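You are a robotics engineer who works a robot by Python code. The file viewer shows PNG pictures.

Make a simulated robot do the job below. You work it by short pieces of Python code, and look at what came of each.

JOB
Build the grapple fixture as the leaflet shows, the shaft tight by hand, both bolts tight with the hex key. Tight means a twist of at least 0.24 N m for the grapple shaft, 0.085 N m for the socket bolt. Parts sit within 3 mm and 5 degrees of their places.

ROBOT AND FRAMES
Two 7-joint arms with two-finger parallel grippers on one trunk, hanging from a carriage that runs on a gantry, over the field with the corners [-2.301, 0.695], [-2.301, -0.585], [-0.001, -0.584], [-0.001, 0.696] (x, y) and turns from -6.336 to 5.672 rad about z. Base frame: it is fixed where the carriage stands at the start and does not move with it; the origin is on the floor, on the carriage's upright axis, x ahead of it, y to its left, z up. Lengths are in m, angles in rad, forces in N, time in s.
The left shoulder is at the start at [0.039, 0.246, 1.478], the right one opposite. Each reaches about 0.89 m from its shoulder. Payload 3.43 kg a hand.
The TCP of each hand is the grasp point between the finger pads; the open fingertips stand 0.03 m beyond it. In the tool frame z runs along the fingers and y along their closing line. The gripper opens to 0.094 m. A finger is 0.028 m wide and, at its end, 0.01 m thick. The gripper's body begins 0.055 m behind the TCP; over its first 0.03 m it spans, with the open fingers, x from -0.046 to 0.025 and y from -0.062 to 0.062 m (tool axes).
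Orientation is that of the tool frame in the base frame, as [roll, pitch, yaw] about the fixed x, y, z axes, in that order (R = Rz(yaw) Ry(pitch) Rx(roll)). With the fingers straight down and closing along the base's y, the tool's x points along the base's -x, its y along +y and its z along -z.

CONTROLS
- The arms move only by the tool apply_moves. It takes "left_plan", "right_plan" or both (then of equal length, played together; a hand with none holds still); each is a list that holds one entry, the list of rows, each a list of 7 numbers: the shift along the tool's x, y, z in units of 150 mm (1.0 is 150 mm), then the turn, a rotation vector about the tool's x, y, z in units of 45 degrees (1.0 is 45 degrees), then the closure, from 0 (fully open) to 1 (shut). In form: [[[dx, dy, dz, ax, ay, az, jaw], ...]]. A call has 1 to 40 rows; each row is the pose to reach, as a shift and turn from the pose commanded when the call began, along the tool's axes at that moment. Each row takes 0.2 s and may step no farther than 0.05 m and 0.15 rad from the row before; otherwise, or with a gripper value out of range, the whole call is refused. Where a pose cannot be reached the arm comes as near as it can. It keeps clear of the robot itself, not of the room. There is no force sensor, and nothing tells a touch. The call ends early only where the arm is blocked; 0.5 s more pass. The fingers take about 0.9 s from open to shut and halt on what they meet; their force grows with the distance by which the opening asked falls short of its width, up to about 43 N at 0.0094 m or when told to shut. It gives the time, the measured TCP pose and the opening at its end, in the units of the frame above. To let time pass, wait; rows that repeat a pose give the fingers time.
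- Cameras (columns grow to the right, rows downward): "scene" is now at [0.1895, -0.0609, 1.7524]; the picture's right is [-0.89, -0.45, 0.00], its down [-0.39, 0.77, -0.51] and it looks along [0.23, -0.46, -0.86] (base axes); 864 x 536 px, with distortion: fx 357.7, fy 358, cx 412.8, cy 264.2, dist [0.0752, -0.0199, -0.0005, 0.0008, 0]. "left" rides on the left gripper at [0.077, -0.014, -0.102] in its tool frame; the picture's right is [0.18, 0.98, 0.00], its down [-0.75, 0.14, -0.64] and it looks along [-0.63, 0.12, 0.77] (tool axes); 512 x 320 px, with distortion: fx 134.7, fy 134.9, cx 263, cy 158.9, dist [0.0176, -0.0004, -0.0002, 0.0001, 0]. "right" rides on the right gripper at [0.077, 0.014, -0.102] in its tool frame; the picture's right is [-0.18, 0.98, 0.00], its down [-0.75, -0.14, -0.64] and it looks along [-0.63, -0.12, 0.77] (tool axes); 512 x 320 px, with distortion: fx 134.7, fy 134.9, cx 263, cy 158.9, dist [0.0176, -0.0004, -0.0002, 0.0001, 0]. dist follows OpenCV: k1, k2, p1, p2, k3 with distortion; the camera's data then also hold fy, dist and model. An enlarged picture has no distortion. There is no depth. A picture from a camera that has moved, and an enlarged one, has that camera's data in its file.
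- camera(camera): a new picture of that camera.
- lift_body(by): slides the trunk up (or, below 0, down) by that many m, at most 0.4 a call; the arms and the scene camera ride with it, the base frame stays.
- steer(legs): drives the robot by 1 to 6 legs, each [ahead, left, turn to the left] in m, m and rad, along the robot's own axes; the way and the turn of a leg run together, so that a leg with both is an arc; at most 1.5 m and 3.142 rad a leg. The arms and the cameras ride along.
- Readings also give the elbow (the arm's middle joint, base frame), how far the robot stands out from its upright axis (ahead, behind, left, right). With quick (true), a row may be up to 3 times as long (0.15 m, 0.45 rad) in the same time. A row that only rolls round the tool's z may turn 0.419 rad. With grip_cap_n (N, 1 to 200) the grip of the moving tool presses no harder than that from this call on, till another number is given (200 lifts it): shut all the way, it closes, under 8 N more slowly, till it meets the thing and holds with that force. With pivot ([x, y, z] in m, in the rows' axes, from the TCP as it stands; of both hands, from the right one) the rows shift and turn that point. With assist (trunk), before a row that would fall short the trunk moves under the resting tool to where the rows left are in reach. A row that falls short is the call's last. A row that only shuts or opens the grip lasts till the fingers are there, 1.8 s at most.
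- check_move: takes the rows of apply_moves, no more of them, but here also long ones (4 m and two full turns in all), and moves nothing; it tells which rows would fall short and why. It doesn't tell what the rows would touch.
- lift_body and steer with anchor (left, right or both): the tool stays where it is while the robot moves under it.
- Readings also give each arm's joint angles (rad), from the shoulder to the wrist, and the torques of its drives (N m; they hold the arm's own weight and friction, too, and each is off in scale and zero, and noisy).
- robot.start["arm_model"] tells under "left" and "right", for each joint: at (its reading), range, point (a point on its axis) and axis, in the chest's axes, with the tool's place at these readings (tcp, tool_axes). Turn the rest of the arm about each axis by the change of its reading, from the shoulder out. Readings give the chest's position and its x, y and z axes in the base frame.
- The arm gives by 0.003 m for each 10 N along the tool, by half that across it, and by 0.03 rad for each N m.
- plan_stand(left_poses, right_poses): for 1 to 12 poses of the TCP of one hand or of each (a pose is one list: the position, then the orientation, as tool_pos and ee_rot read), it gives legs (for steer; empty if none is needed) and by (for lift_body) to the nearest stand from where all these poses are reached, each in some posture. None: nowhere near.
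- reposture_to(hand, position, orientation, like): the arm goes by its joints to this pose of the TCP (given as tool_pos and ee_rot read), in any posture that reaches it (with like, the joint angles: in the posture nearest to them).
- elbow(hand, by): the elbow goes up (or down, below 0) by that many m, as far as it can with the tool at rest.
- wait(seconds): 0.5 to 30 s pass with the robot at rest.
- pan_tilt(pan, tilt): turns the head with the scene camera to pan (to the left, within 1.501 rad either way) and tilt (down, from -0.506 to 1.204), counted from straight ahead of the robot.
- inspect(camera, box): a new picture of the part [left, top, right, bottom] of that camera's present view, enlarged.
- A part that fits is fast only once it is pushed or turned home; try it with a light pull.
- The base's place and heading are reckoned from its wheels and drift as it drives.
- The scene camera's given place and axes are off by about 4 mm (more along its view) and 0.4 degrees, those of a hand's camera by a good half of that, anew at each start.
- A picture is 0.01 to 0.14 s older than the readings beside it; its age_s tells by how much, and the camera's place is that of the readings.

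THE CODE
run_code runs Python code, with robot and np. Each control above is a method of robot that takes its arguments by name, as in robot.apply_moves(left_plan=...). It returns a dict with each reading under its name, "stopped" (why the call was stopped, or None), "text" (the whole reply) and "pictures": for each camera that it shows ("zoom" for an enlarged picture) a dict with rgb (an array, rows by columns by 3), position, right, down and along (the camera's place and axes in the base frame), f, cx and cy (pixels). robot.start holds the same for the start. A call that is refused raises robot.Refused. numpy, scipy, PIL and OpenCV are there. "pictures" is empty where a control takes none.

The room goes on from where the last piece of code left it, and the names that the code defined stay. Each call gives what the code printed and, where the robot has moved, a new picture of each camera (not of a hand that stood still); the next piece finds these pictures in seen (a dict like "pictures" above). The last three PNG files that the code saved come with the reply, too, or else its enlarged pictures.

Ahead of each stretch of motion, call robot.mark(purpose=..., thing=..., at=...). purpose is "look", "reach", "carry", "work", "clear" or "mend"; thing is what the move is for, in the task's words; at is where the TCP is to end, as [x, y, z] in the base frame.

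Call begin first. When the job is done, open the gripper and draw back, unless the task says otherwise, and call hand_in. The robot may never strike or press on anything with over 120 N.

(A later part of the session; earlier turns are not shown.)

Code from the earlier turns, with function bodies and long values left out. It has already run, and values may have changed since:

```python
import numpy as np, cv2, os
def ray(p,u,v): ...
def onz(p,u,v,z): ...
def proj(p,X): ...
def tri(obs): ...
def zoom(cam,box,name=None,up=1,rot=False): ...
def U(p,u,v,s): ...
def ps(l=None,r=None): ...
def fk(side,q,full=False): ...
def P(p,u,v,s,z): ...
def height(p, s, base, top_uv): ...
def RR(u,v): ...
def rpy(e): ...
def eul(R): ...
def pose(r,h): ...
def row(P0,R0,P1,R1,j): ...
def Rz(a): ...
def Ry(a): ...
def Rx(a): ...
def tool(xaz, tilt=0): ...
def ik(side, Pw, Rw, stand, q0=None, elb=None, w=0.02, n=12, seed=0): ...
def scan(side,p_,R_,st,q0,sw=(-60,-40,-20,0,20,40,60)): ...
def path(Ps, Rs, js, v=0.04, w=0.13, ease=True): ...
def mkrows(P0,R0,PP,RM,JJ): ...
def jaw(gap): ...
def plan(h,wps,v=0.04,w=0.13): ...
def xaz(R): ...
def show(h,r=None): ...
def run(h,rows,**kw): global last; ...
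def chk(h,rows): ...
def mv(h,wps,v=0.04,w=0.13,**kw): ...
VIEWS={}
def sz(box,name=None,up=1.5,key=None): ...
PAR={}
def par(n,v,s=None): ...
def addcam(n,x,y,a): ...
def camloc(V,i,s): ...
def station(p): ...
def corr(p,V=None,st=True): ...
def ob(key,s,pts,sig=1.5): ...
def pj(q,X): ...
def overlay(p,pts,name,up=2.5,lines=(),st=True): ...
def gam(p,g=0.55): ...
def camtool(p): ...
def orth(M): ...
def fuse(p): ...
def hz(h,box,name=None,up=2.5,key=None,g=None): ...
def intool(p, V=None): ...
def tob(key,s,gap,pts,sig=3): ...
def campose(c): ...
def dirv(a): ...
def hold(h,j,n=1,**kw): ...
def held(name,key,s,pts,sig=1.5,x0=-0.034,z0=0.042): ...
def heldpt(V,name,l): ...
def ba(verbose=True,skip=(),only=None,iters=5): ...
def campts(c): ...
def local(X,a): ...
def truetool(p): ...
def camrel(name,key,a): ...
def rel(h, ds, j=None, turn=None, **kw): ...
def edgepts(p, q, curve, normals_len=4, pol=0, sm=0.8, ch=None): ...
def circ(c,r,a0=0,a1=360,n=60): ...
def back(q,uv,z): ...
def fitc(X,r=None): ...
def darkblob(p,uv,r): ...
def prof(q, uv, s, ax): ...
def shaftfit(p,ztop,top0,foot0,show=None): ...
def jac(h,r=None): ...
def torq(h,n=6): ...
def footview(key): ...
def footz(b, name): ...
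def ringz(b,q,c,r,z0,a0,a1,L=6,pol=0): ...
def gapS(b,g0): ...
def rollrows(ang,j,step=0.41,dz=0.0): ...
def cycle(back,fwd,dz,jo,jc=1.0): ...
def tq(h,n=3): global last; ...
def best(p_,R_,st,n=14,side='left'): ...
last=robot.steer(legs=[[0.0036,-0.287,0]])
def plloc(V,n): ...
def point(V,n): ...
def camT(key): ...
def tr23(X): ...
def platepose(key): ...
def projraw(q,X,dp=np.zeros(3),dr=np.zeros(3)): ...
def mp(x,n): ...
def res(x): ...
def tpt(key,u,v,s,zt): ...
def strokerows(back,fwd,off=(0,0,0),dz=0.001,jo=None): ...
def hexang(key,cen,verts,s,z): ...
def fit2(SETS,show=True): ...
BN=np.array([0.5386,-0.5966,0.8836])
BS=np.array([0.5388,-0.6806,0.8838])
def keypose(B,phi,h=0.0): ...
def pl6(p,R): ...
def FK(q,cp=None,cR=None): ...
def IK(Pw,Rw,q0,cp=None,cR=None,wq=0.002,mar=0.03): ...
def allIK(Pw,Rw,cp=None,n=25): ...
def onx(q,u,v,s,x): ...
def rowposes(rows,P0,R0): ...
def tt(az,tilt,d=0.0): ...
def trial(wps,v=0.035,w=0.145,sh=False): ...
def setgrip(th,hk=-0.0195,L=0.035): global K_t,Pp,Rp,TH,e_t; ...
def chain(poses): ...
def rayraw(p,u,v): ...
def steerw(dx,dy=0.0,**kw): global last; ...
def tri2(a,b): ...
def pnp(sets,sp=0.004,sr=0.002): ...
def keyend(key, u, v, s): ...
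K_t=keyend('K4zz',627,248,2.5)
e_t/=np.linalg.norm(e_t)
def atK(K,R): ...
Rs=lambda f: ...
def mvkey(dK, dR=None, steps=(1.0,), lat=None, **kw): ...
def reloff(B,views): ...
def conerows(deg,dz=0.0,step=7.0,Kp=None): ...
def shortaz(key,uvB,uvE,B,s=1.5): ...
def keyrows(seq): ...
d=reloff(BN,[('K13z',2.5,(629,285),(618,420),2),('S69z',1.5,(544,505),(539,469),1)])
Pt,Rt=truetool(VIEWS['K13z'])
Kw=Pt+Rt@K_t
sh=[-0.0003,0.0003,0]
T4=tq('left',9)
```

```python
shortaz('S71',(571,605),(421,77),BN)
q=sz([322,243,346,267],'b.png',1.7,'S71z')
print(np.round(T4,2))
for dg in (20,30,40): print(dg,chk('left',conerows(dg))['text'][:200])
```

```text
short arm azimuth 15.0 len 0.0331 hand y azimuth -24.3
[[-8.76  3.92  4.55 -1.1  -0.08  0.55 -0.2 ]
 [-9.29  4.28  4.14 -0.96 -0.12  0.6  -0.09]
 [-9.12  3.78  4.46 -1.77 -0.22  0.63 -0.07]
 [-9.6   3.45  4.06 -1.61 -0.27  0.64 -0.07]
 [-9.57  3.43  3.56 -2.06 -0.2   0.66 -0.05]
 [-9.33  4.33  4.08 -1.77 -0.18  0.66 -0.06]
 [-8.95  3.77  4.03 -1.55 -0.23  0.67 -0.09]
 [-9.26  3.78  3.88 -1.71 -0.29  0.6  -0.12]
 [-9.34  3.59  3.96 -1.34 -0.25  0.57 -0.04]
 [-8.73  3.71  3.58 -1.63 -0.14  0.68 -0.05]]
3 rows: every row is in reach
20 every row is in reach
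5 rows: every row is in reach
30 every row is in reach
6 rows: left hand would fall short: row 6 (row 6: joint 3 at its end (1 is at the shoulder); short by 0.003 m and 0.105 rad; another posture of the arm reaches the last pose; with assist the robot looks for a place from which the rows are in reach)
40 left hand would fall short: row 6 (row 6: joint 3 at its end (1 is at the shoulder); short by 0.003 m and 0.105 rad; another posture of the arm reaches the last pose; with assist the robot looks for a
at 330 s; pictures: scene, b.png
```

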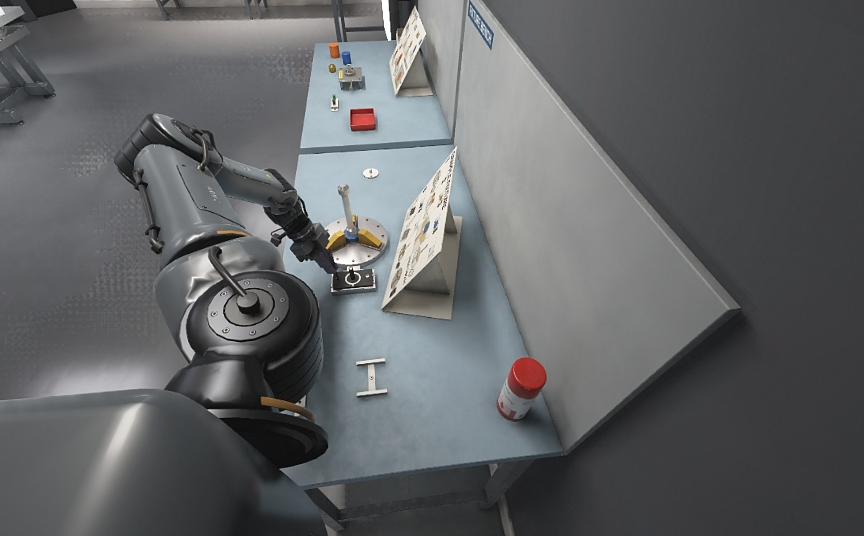

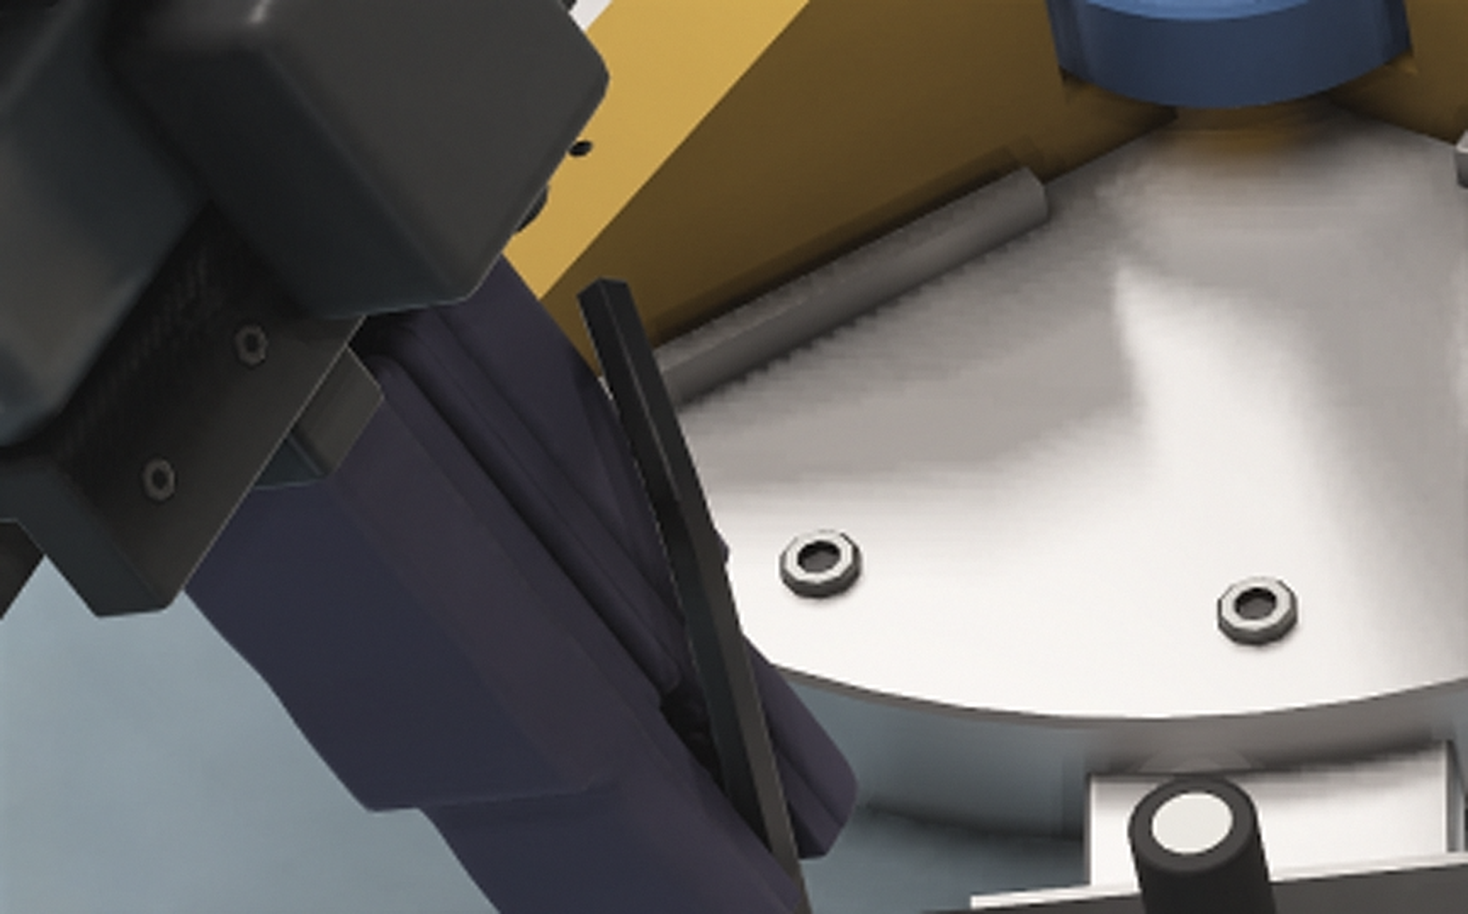

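```python
run('left',conerows(28))
T5=tq('left',9)
q=hz('left',[252,103,278,125],'a.png',2.0,'K16z',g=0.7)
q=sz([318,245,366,290],'b.png',1.5,'S72')
print(np.round(T5,2))
```

```text
left P [ 0.5539 -0.5859  0.9426] xaz 37.53 z [-0.335  -0.2631 -0.9047] gap 0.0042 | q [ 1.46  1.96 -2.57  1.04 -0.49  0.96  0.08] elb [ 0.38 -0.52  1.38] chest [-0.1864, -0.5706, 1.3917] t 331.2 stopped None
t7 [-0.06 -0.01 -0.08  0.   -0.05 -0.05 -0.06 -0.05 -0.09 -0.08] mean [-7.53  3.52  2.04 -2.98 -0.49  0.32 -0.05]
[[-7.72  3.85  2.2  -2.61 -0.54  0.46 -0.06]
 [-7.92  2.95  2.1  -3.03 -0.42  0.35 -0.01]
 [-8.32  2.97  2.11 -3.06 -0.53  0.32 -0.08]
 [-7.75  3.68  1.93 -2.85 -0.48  0.34  0.  ]
 [-6.68  3.67  1.75 -2.85 -0.46  0.29 -0.05]
 [-7.51  3.3   2.32 -3.1  -0.53  0.36 -0.05]
 [-7.15  4.09  1.57 -3.23 -0.56  0.32 -0.06]
 [-7.64  3.82  2.23 -3.1  -0.46  0.25 -0.05]
 [-6.83  3.22  2.52 -3.16 -0.43  0.18 -0.09]
 [-7.8   3.61  1.64 -2.83 -0.48  0.29 -0.08]]
at 336 s; pictures: scene, left, a.png, b.png
```

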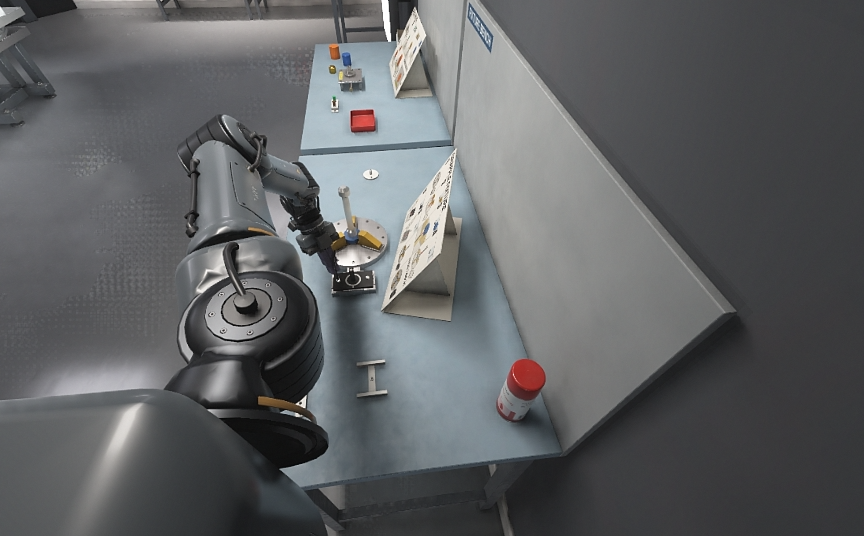

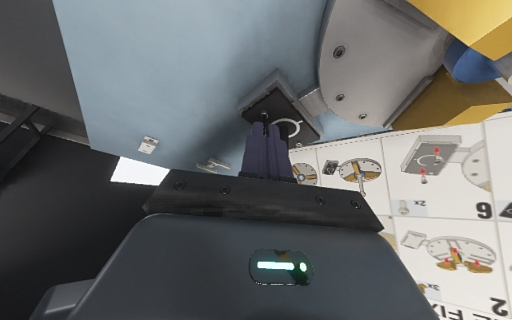

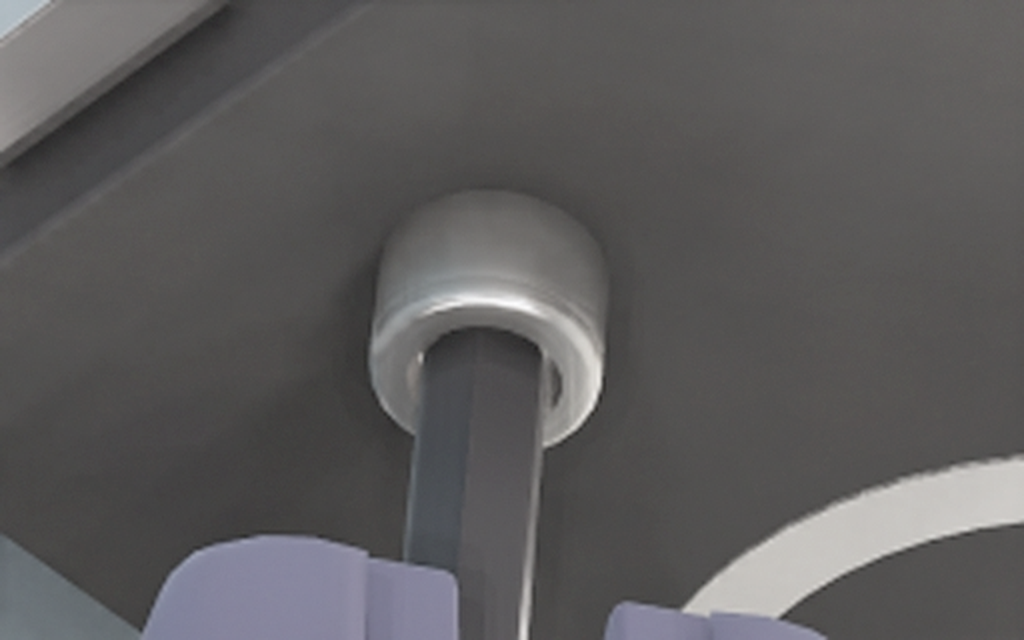

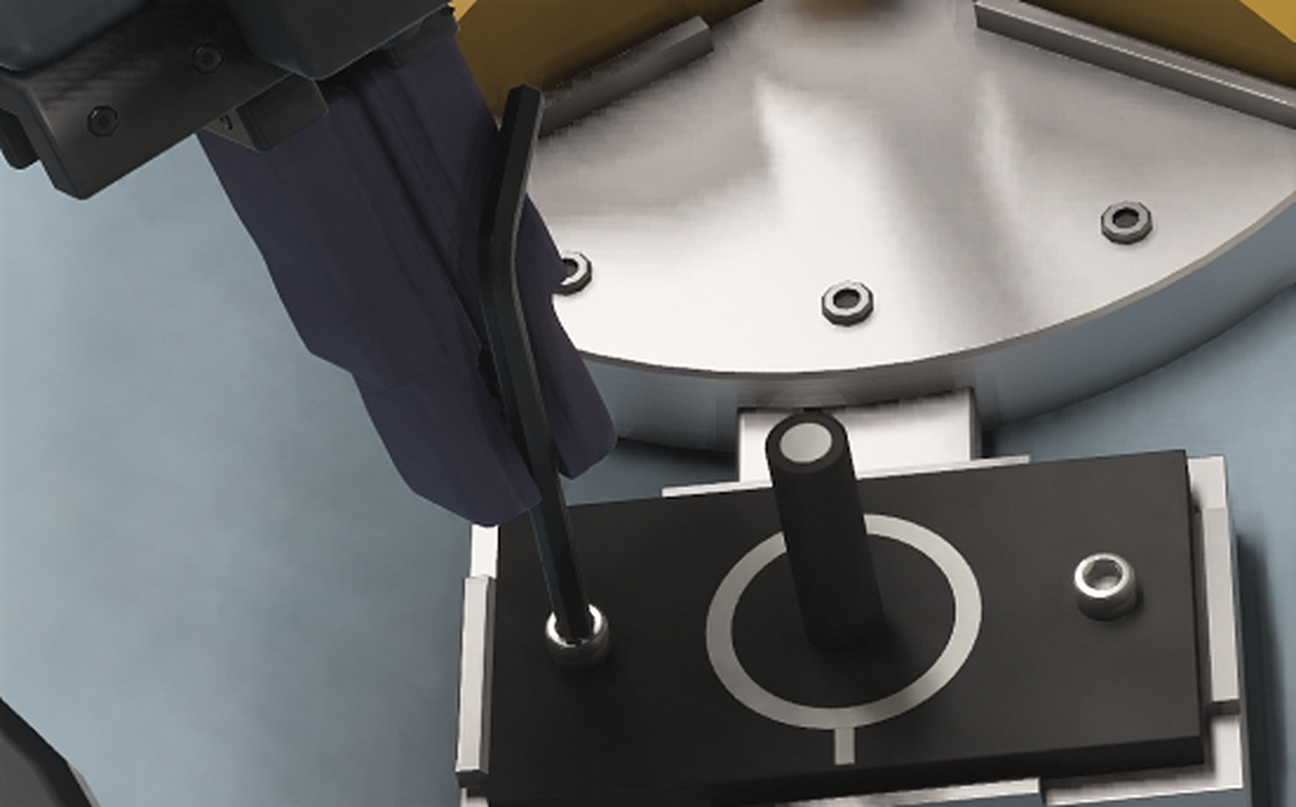

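```python
shortaz('S72',(576,629),(526,97),BN)
q=sz([324,243,348,267],'b.png',1.7,'S72z')
def swingseq(tot,un=12):
    n=int(np.ceil((tot-un-1)/8))
    return [(-un/2,0),(-un,0.001),(-un,0.005),(-un-1,0.010)]+[(-un-1-(tot-un-1)*i/n,0.010+0.002*np.sin(np.pi*i/n)) for i in range(1,n+1)]
seq=swingseq(130); print(chk('left',keyrows(seq))['text'][:300])
seq2=seq+[(-130,0.0)]+[(-130+13*i,0) for i in range(1,11)]; print(len(seq),chk('left',keyrows(seq2))['text'][:300])
```

```text
short arm azimuth -11.3 len 0.0324 hand y azimuth -52.6
19 rows: every row is in reach
every row is in reach
30 rows: every row is in reach
19 every row is in reach
at 336 s; pictures: scene, b.png
```

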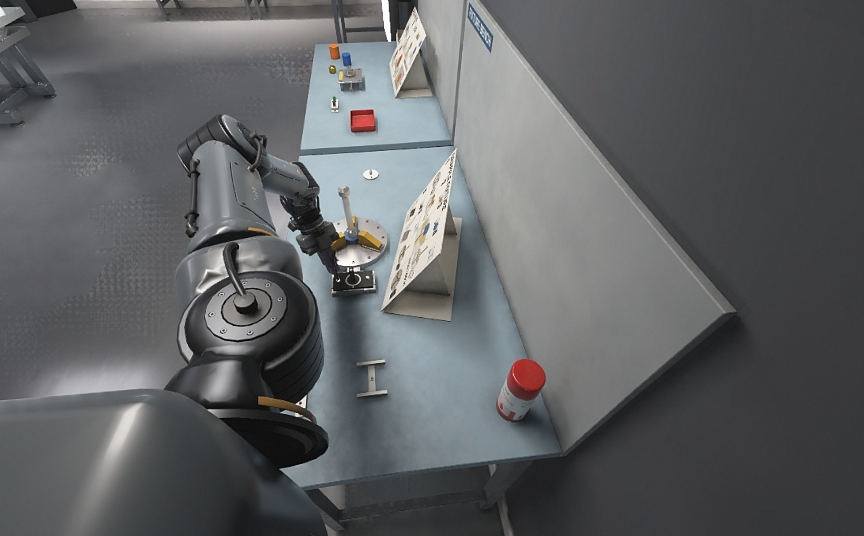

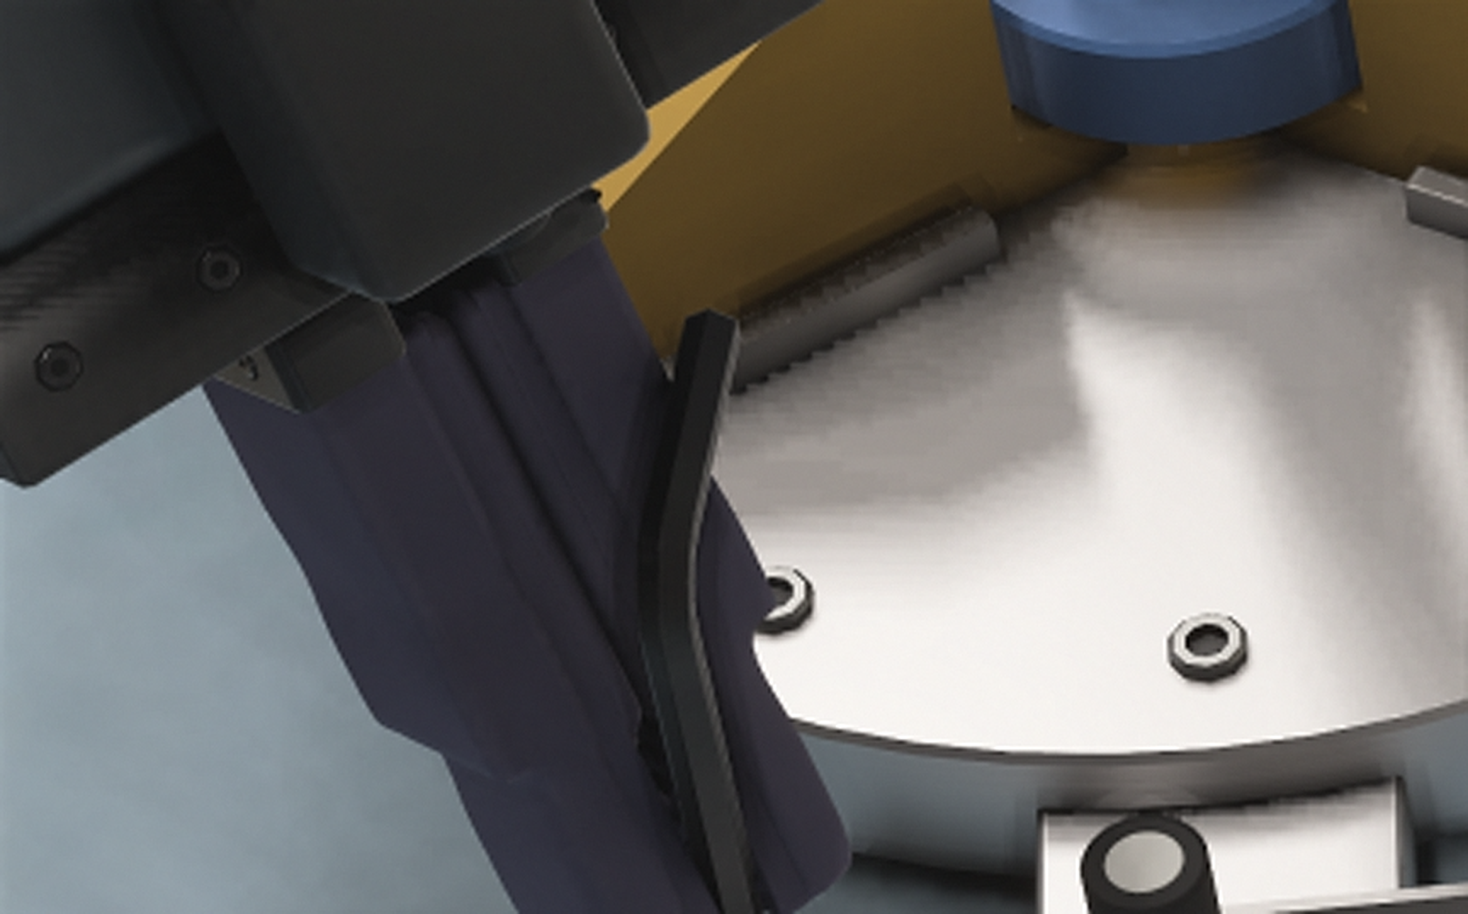

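```python
run('left',keyrows(swingseq(131)))
q=hz('left',[252,103,278,125],'a.png',2.5,'K17z',g=0.7)
q=sz([318,245,366,290],'b.png',1.5,'S73')
Tf=tq('left',5)
q=hz('left',[252,103,278,125],'c.png',2.5,'K17zb',g=0.7)
```

```text
left P [ 0.5196 -0.5917  0.9514] xaz 168.11 z [ 0.4131 -0.0876 -0.9064] gap 0.0042 | q [ 1.43  2.42 -2.26  1.85 -0.45 -0.38  2.25] elb [ 0.3  -0.39  1.4 ] chest [-0.1879, -0.5698, 1.3859] t 340.0 stopped None
t7 [-0.11 -0.07 -0.04  0.04  0.01  0.07] mean [-9.22  3.04  7.97  0.93  0.77 -0.23 -0.02]
at 343 s; pictures: scene, left, a.png, b.png, c.png
```

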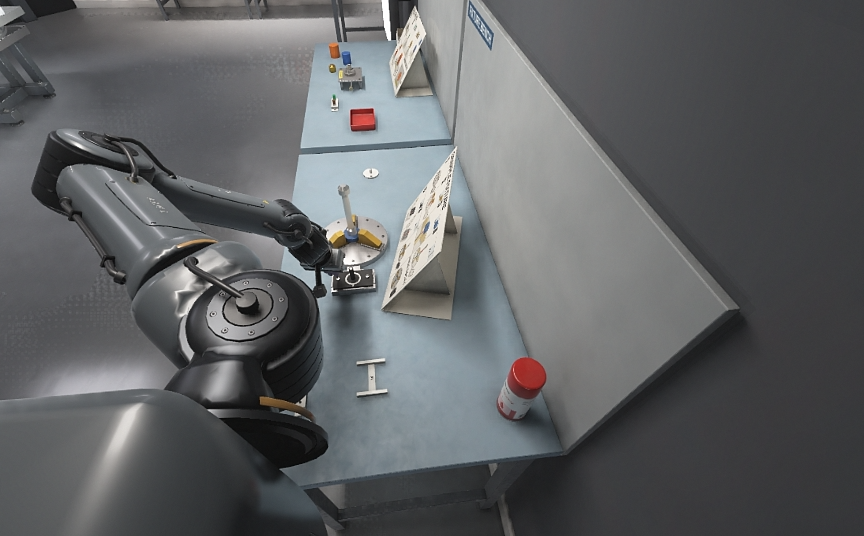

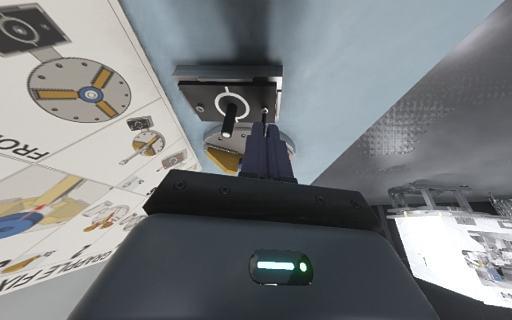

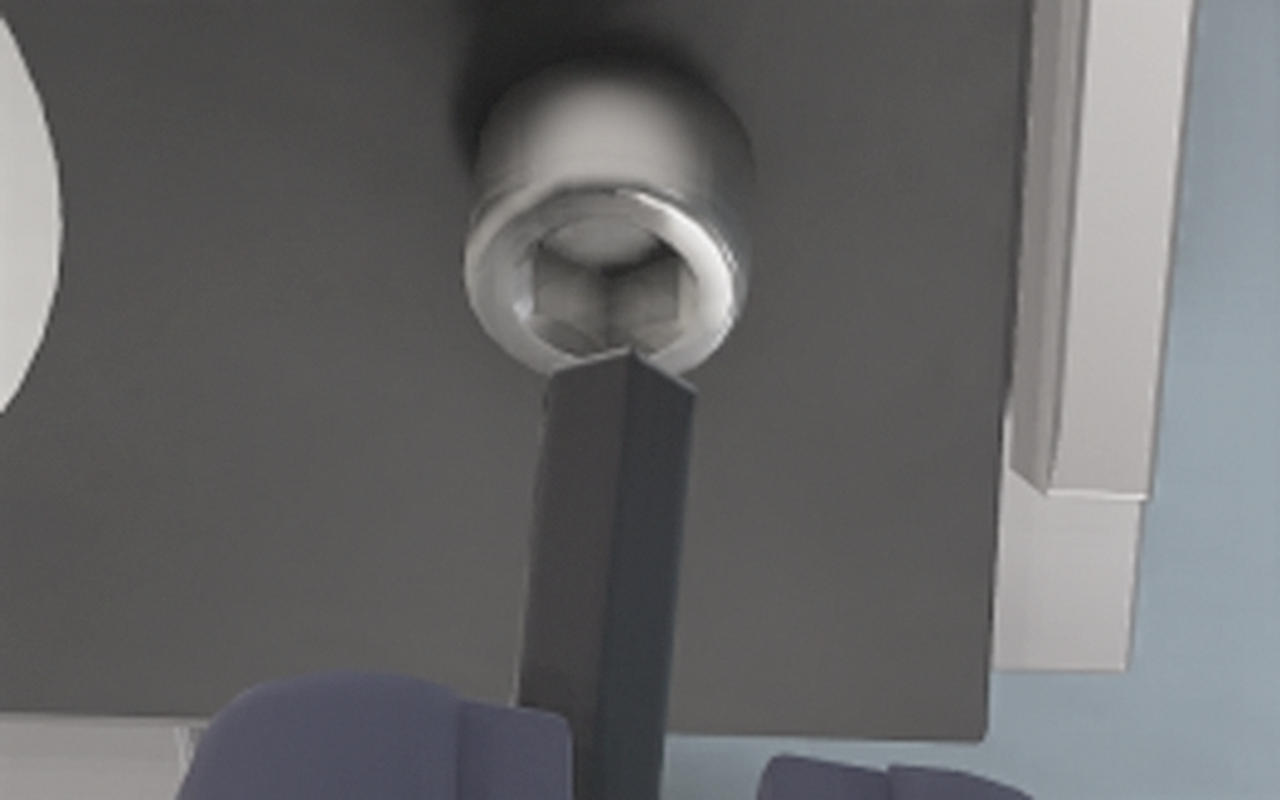

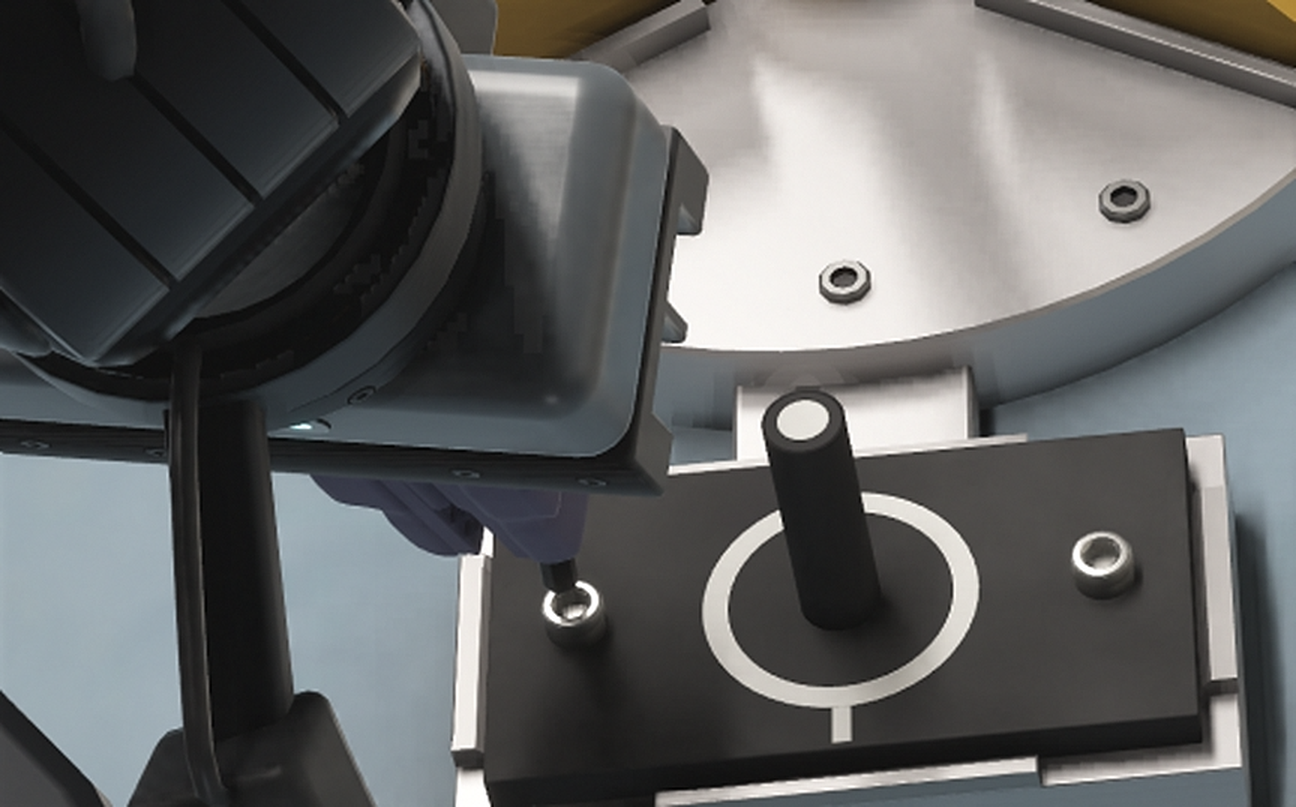

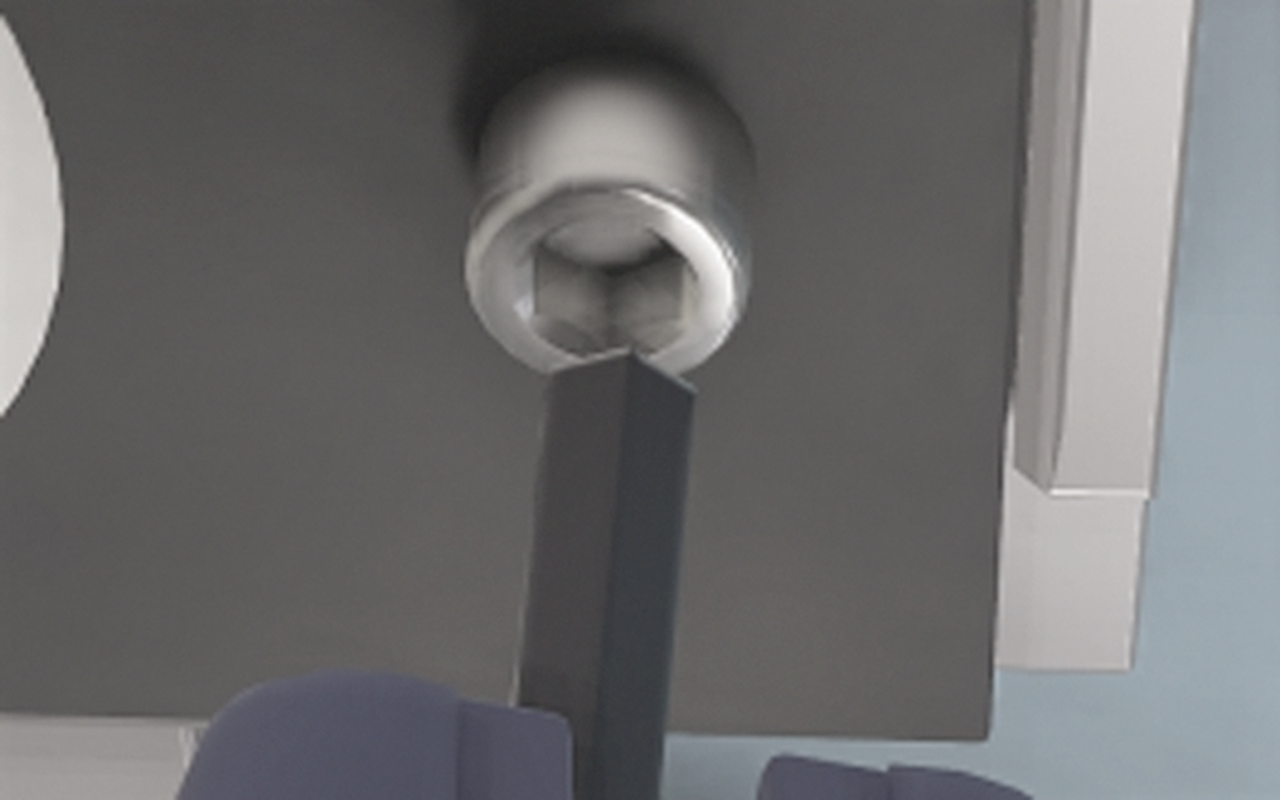

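```python
q=sz([330,270,348,285],'b.png',1.2,'S73z')
Pt,Rt=pnp([('K17z',2.5,[(BN,(603,285))])],sp=0.001)
Pt,Rt=truetool(VIEWS['K17zb']); Kw=Pt+Rt@K_t; print(Kw)
d=reloff(BN,[('K17zb',2.5,(604,285),(616,415),2),('S73',1.5,(573,607),(560,577),1)])
hs=hexang('K17zb',(607,288),[(535,253),(532,316),(681,319),(682,256)],2.5,Kw[2]-d[2]-0.0003)
hk=hexang('K17zb',(616,415),[(551,374),(630,350),(695,391)],2.5,Kw[2])
q=hz('left',[165,55,295,140],'a.png',3,'K17w',g=0.8)
```

```text
dp [-0.   0.5 -0.1  0.2  0.1  0.2] sd [0.8 0.4 0.8 1.9 1.9 1.9] res [ 0.1 -0. ]
[ 0.5379 -0.5956  0.8898]
key end - head top (mm) [1.19 0.82 5.05] res [0.16 0.36 0.42 0.73]
centre [ 0.5377 -0.5964  0.8845] verts [[-122.1351, 0.0029], [-62.558, 0.003], [61.8484, 0.0029], [120.4363, 0.0031]] vertex azimuth mod 60: -0.6
centre [ 0.5381 -0.5957  0.8898] verts [[-130.5012, 0.0028], [169.2988, 0.0031], [114.0404, 0.003]] vertex azimuth mod 60: -9.1
at 343 s; pictures: b.png, a.png
```

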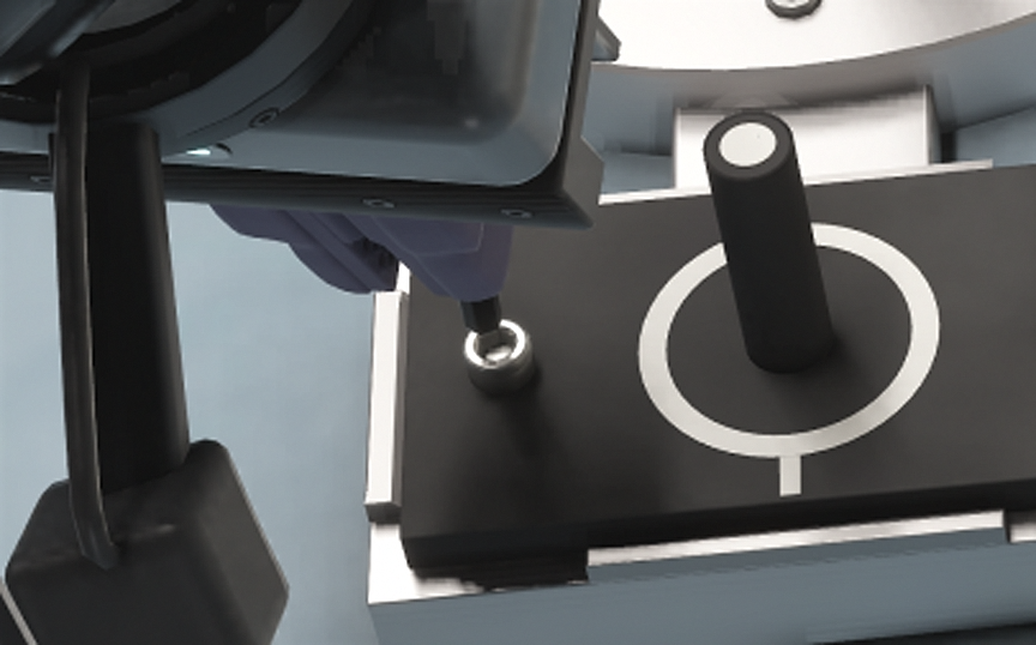

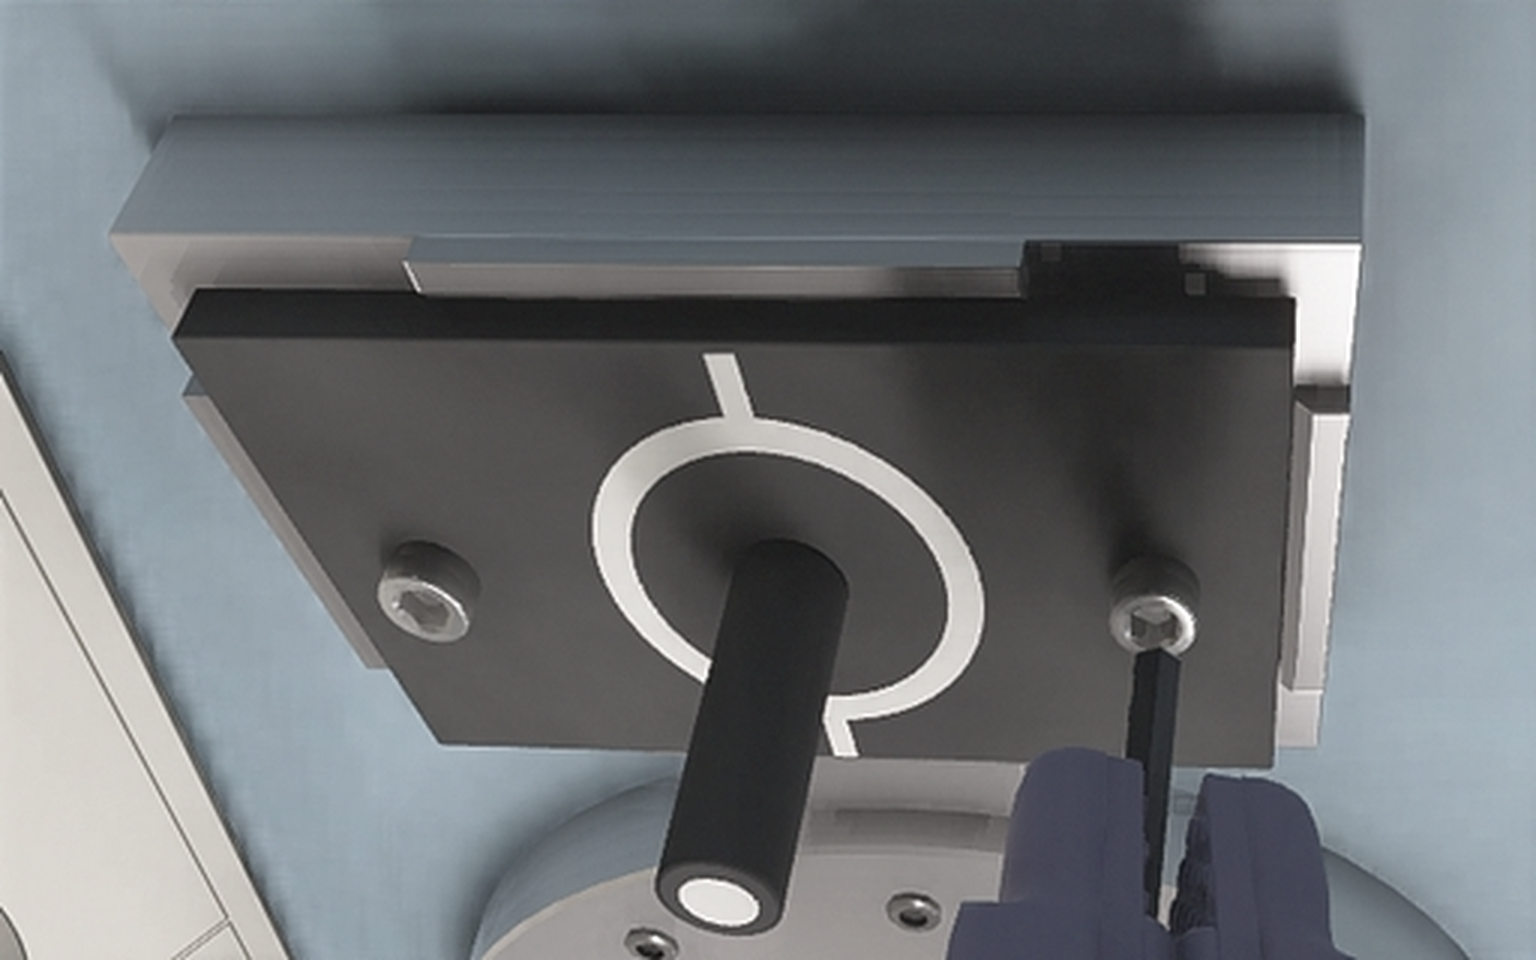

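```python
Kn=tpt('K17zb',616,415,2.5,0.0646); print(Kn,K_t, tpt('K7z',620.5,417,2.5,0.0646))
Pt,Rt=pnp([('K17w',3,[(point(PAR,('pad','pSW')),(109,233)),(point(PAR,('pad','pNW')),(1361,243)),(point(PAR,('pad','pNE')),(1318,745)),(BN,(1153,624)),(BS,(424,605)),(point(PAR,('s',180)),(914,912)),(point(PAR,('s',210)),(650,944))])],sr=0.004)
print(Pt+Rt@Kn-BN,Rt@e_t)
def lat(key,s,uvB,uvK,B,h):
    q_=corr(VIEWS[key]); J=np.array([(projraw(q_,B+1e-3*e)-projraw(q_,B))/1e-3 for e in np.eye(3)]).T*s
    return np.linalg.solve(J[:,:2],np.array(uvK,float)-np.array(uvB,float)-J[:,2]*h)
for h in (0.005,0.0055,0.006,0.0065): print(h,lat('K17zb',2.5,(604,285),(616,415),BN,h)*1000)
```

```text
[0.009  0.0002 0.0646] [0.0092 0.0003 0.0646] [0.0089 0.0003 0.0646]
dp [ 0.7  0.1 -0.7 -3.6 -1.3  0.4] sd [0.4 0.6 0.5 2.6 2.3 1.8] res [-0.  -1.  -0.4 -0.7 -1.  -0.5  0.9  0.7  0.8  1.6 -0.6 -0.1  0.2  0.3]
[0.0003 0.0006 0.0058] [-0.001  -0.0035 -1.    ]
0.005 [1.0032 0.7387]
0.0055 [0.4975 0.7919]
0.006 [-0.0081  0.8451]
0.0065 [-0.5138  0.8983]
at 343 s; pictures: none, as the robot has not moved
```

```python
K_t=Kn
sh=[-0.0003,-0.0008,0]
run('left',keyrows([(-5,-0.002,sh),(-8.5,-0.0045,sh),(-8.5,-0.0065,sh),(-8.5,-0.0088,sh)]))
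q=hz('left',[252,103,278,125],'a.png',2.5,'K18z',g=0.7)
print(last['left_joint torques'])
```

```text
left P [ 0.5198 -0.595   0.9428] xaz 176.30 z [ 0.4216 -0.0247 -0.9064] gap 0.0042 | q [ 1.43  2.35 -2.3   1.83 -0.47 -0.44  2.45] elb [ 0.32 -0.41  1.4 ] chest [-0.1882, -0.5714, 1.3901] t 343.8 stopped None
[-8.72, 3.45, 7.17, 0.71, 0.82, -0.12, -0.02]
at 344 s; pictures: scene, left, a.png
```

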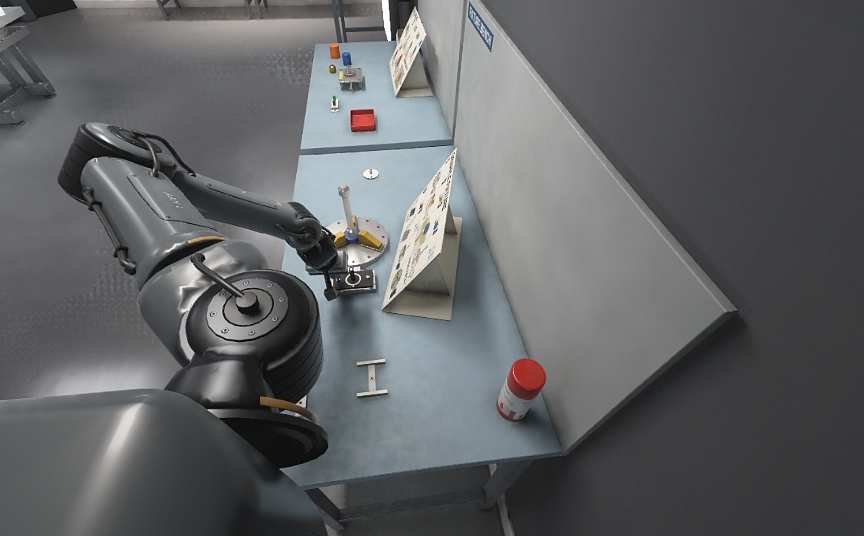

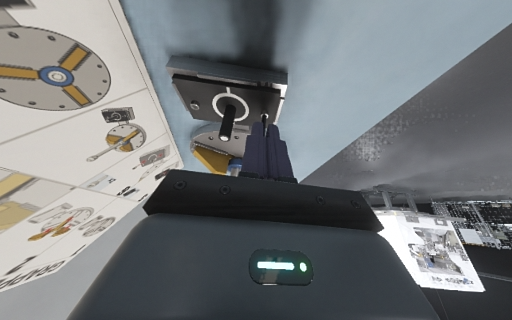

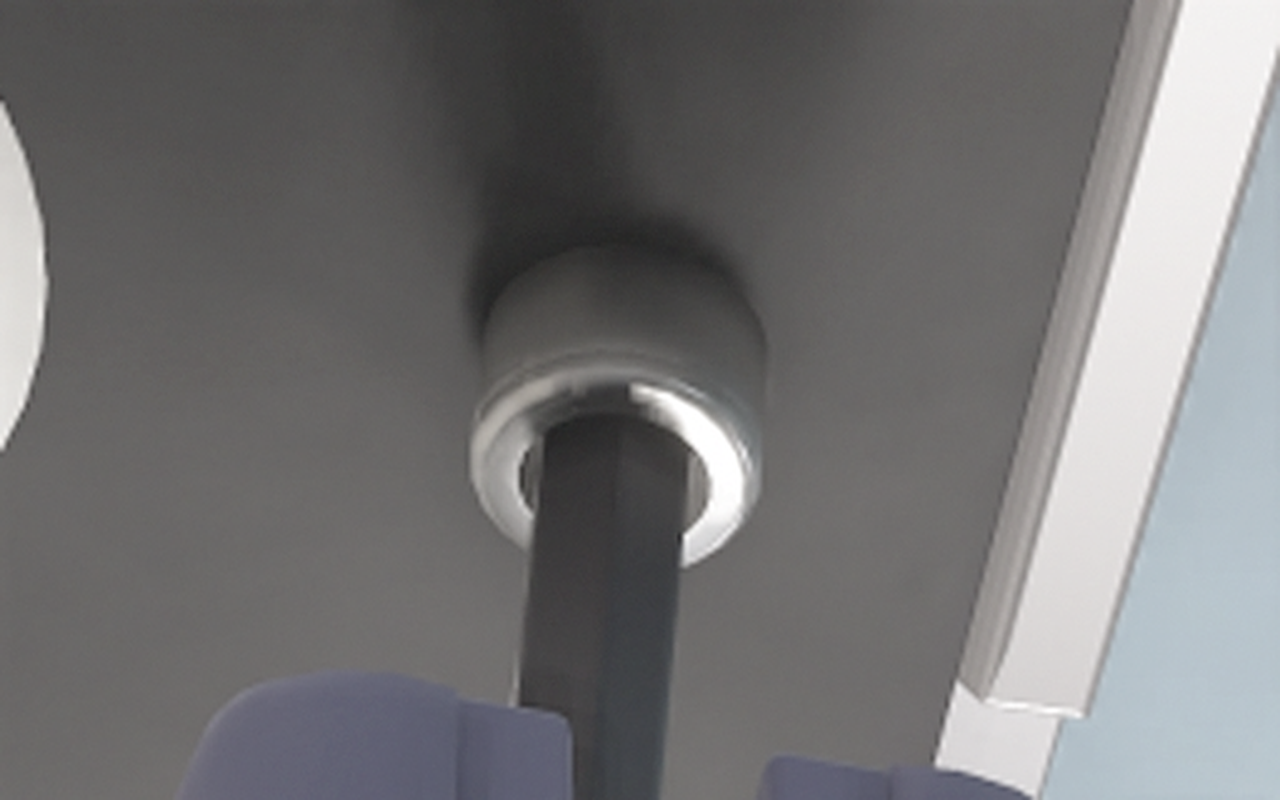

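```python
run('left',conerows(70,dz=0.0009))
q=hz('left',[252,103,278,125],'a.png',2.0,'K19z',g=0.7)
T6=tq('left',9)
q=hz('left',[252,103,278,125],'c.png',2.0,'K19zb',g=0.7)
q=sz([312,240,366,290],'b.png',1.5,'S74')
```

```text
left P [ 0.5338 -0.5788  0.9431] xaz 106.80 z [ 0.1345 -0.4052 -0.9043] gap 0.0042 | q [ 1.24  2.25 -2.48  1.56  0.04  0.32  1.37] elb [ 0.34 -0.44  1.43] chest [-0.1877, -0.5715, 1.39] t 346.1 stopped None
t7 [-0.18 -0.17 -0.12 -0.13 -0.17 -0.23 -0.15 -0.09 -0.07 -0.07] mean [-9.86  5.96  3.52 -0.64  0.18  0.65 -0.14]
at 351 s; pictures: scene, left, a.png, c.png, b.png
```

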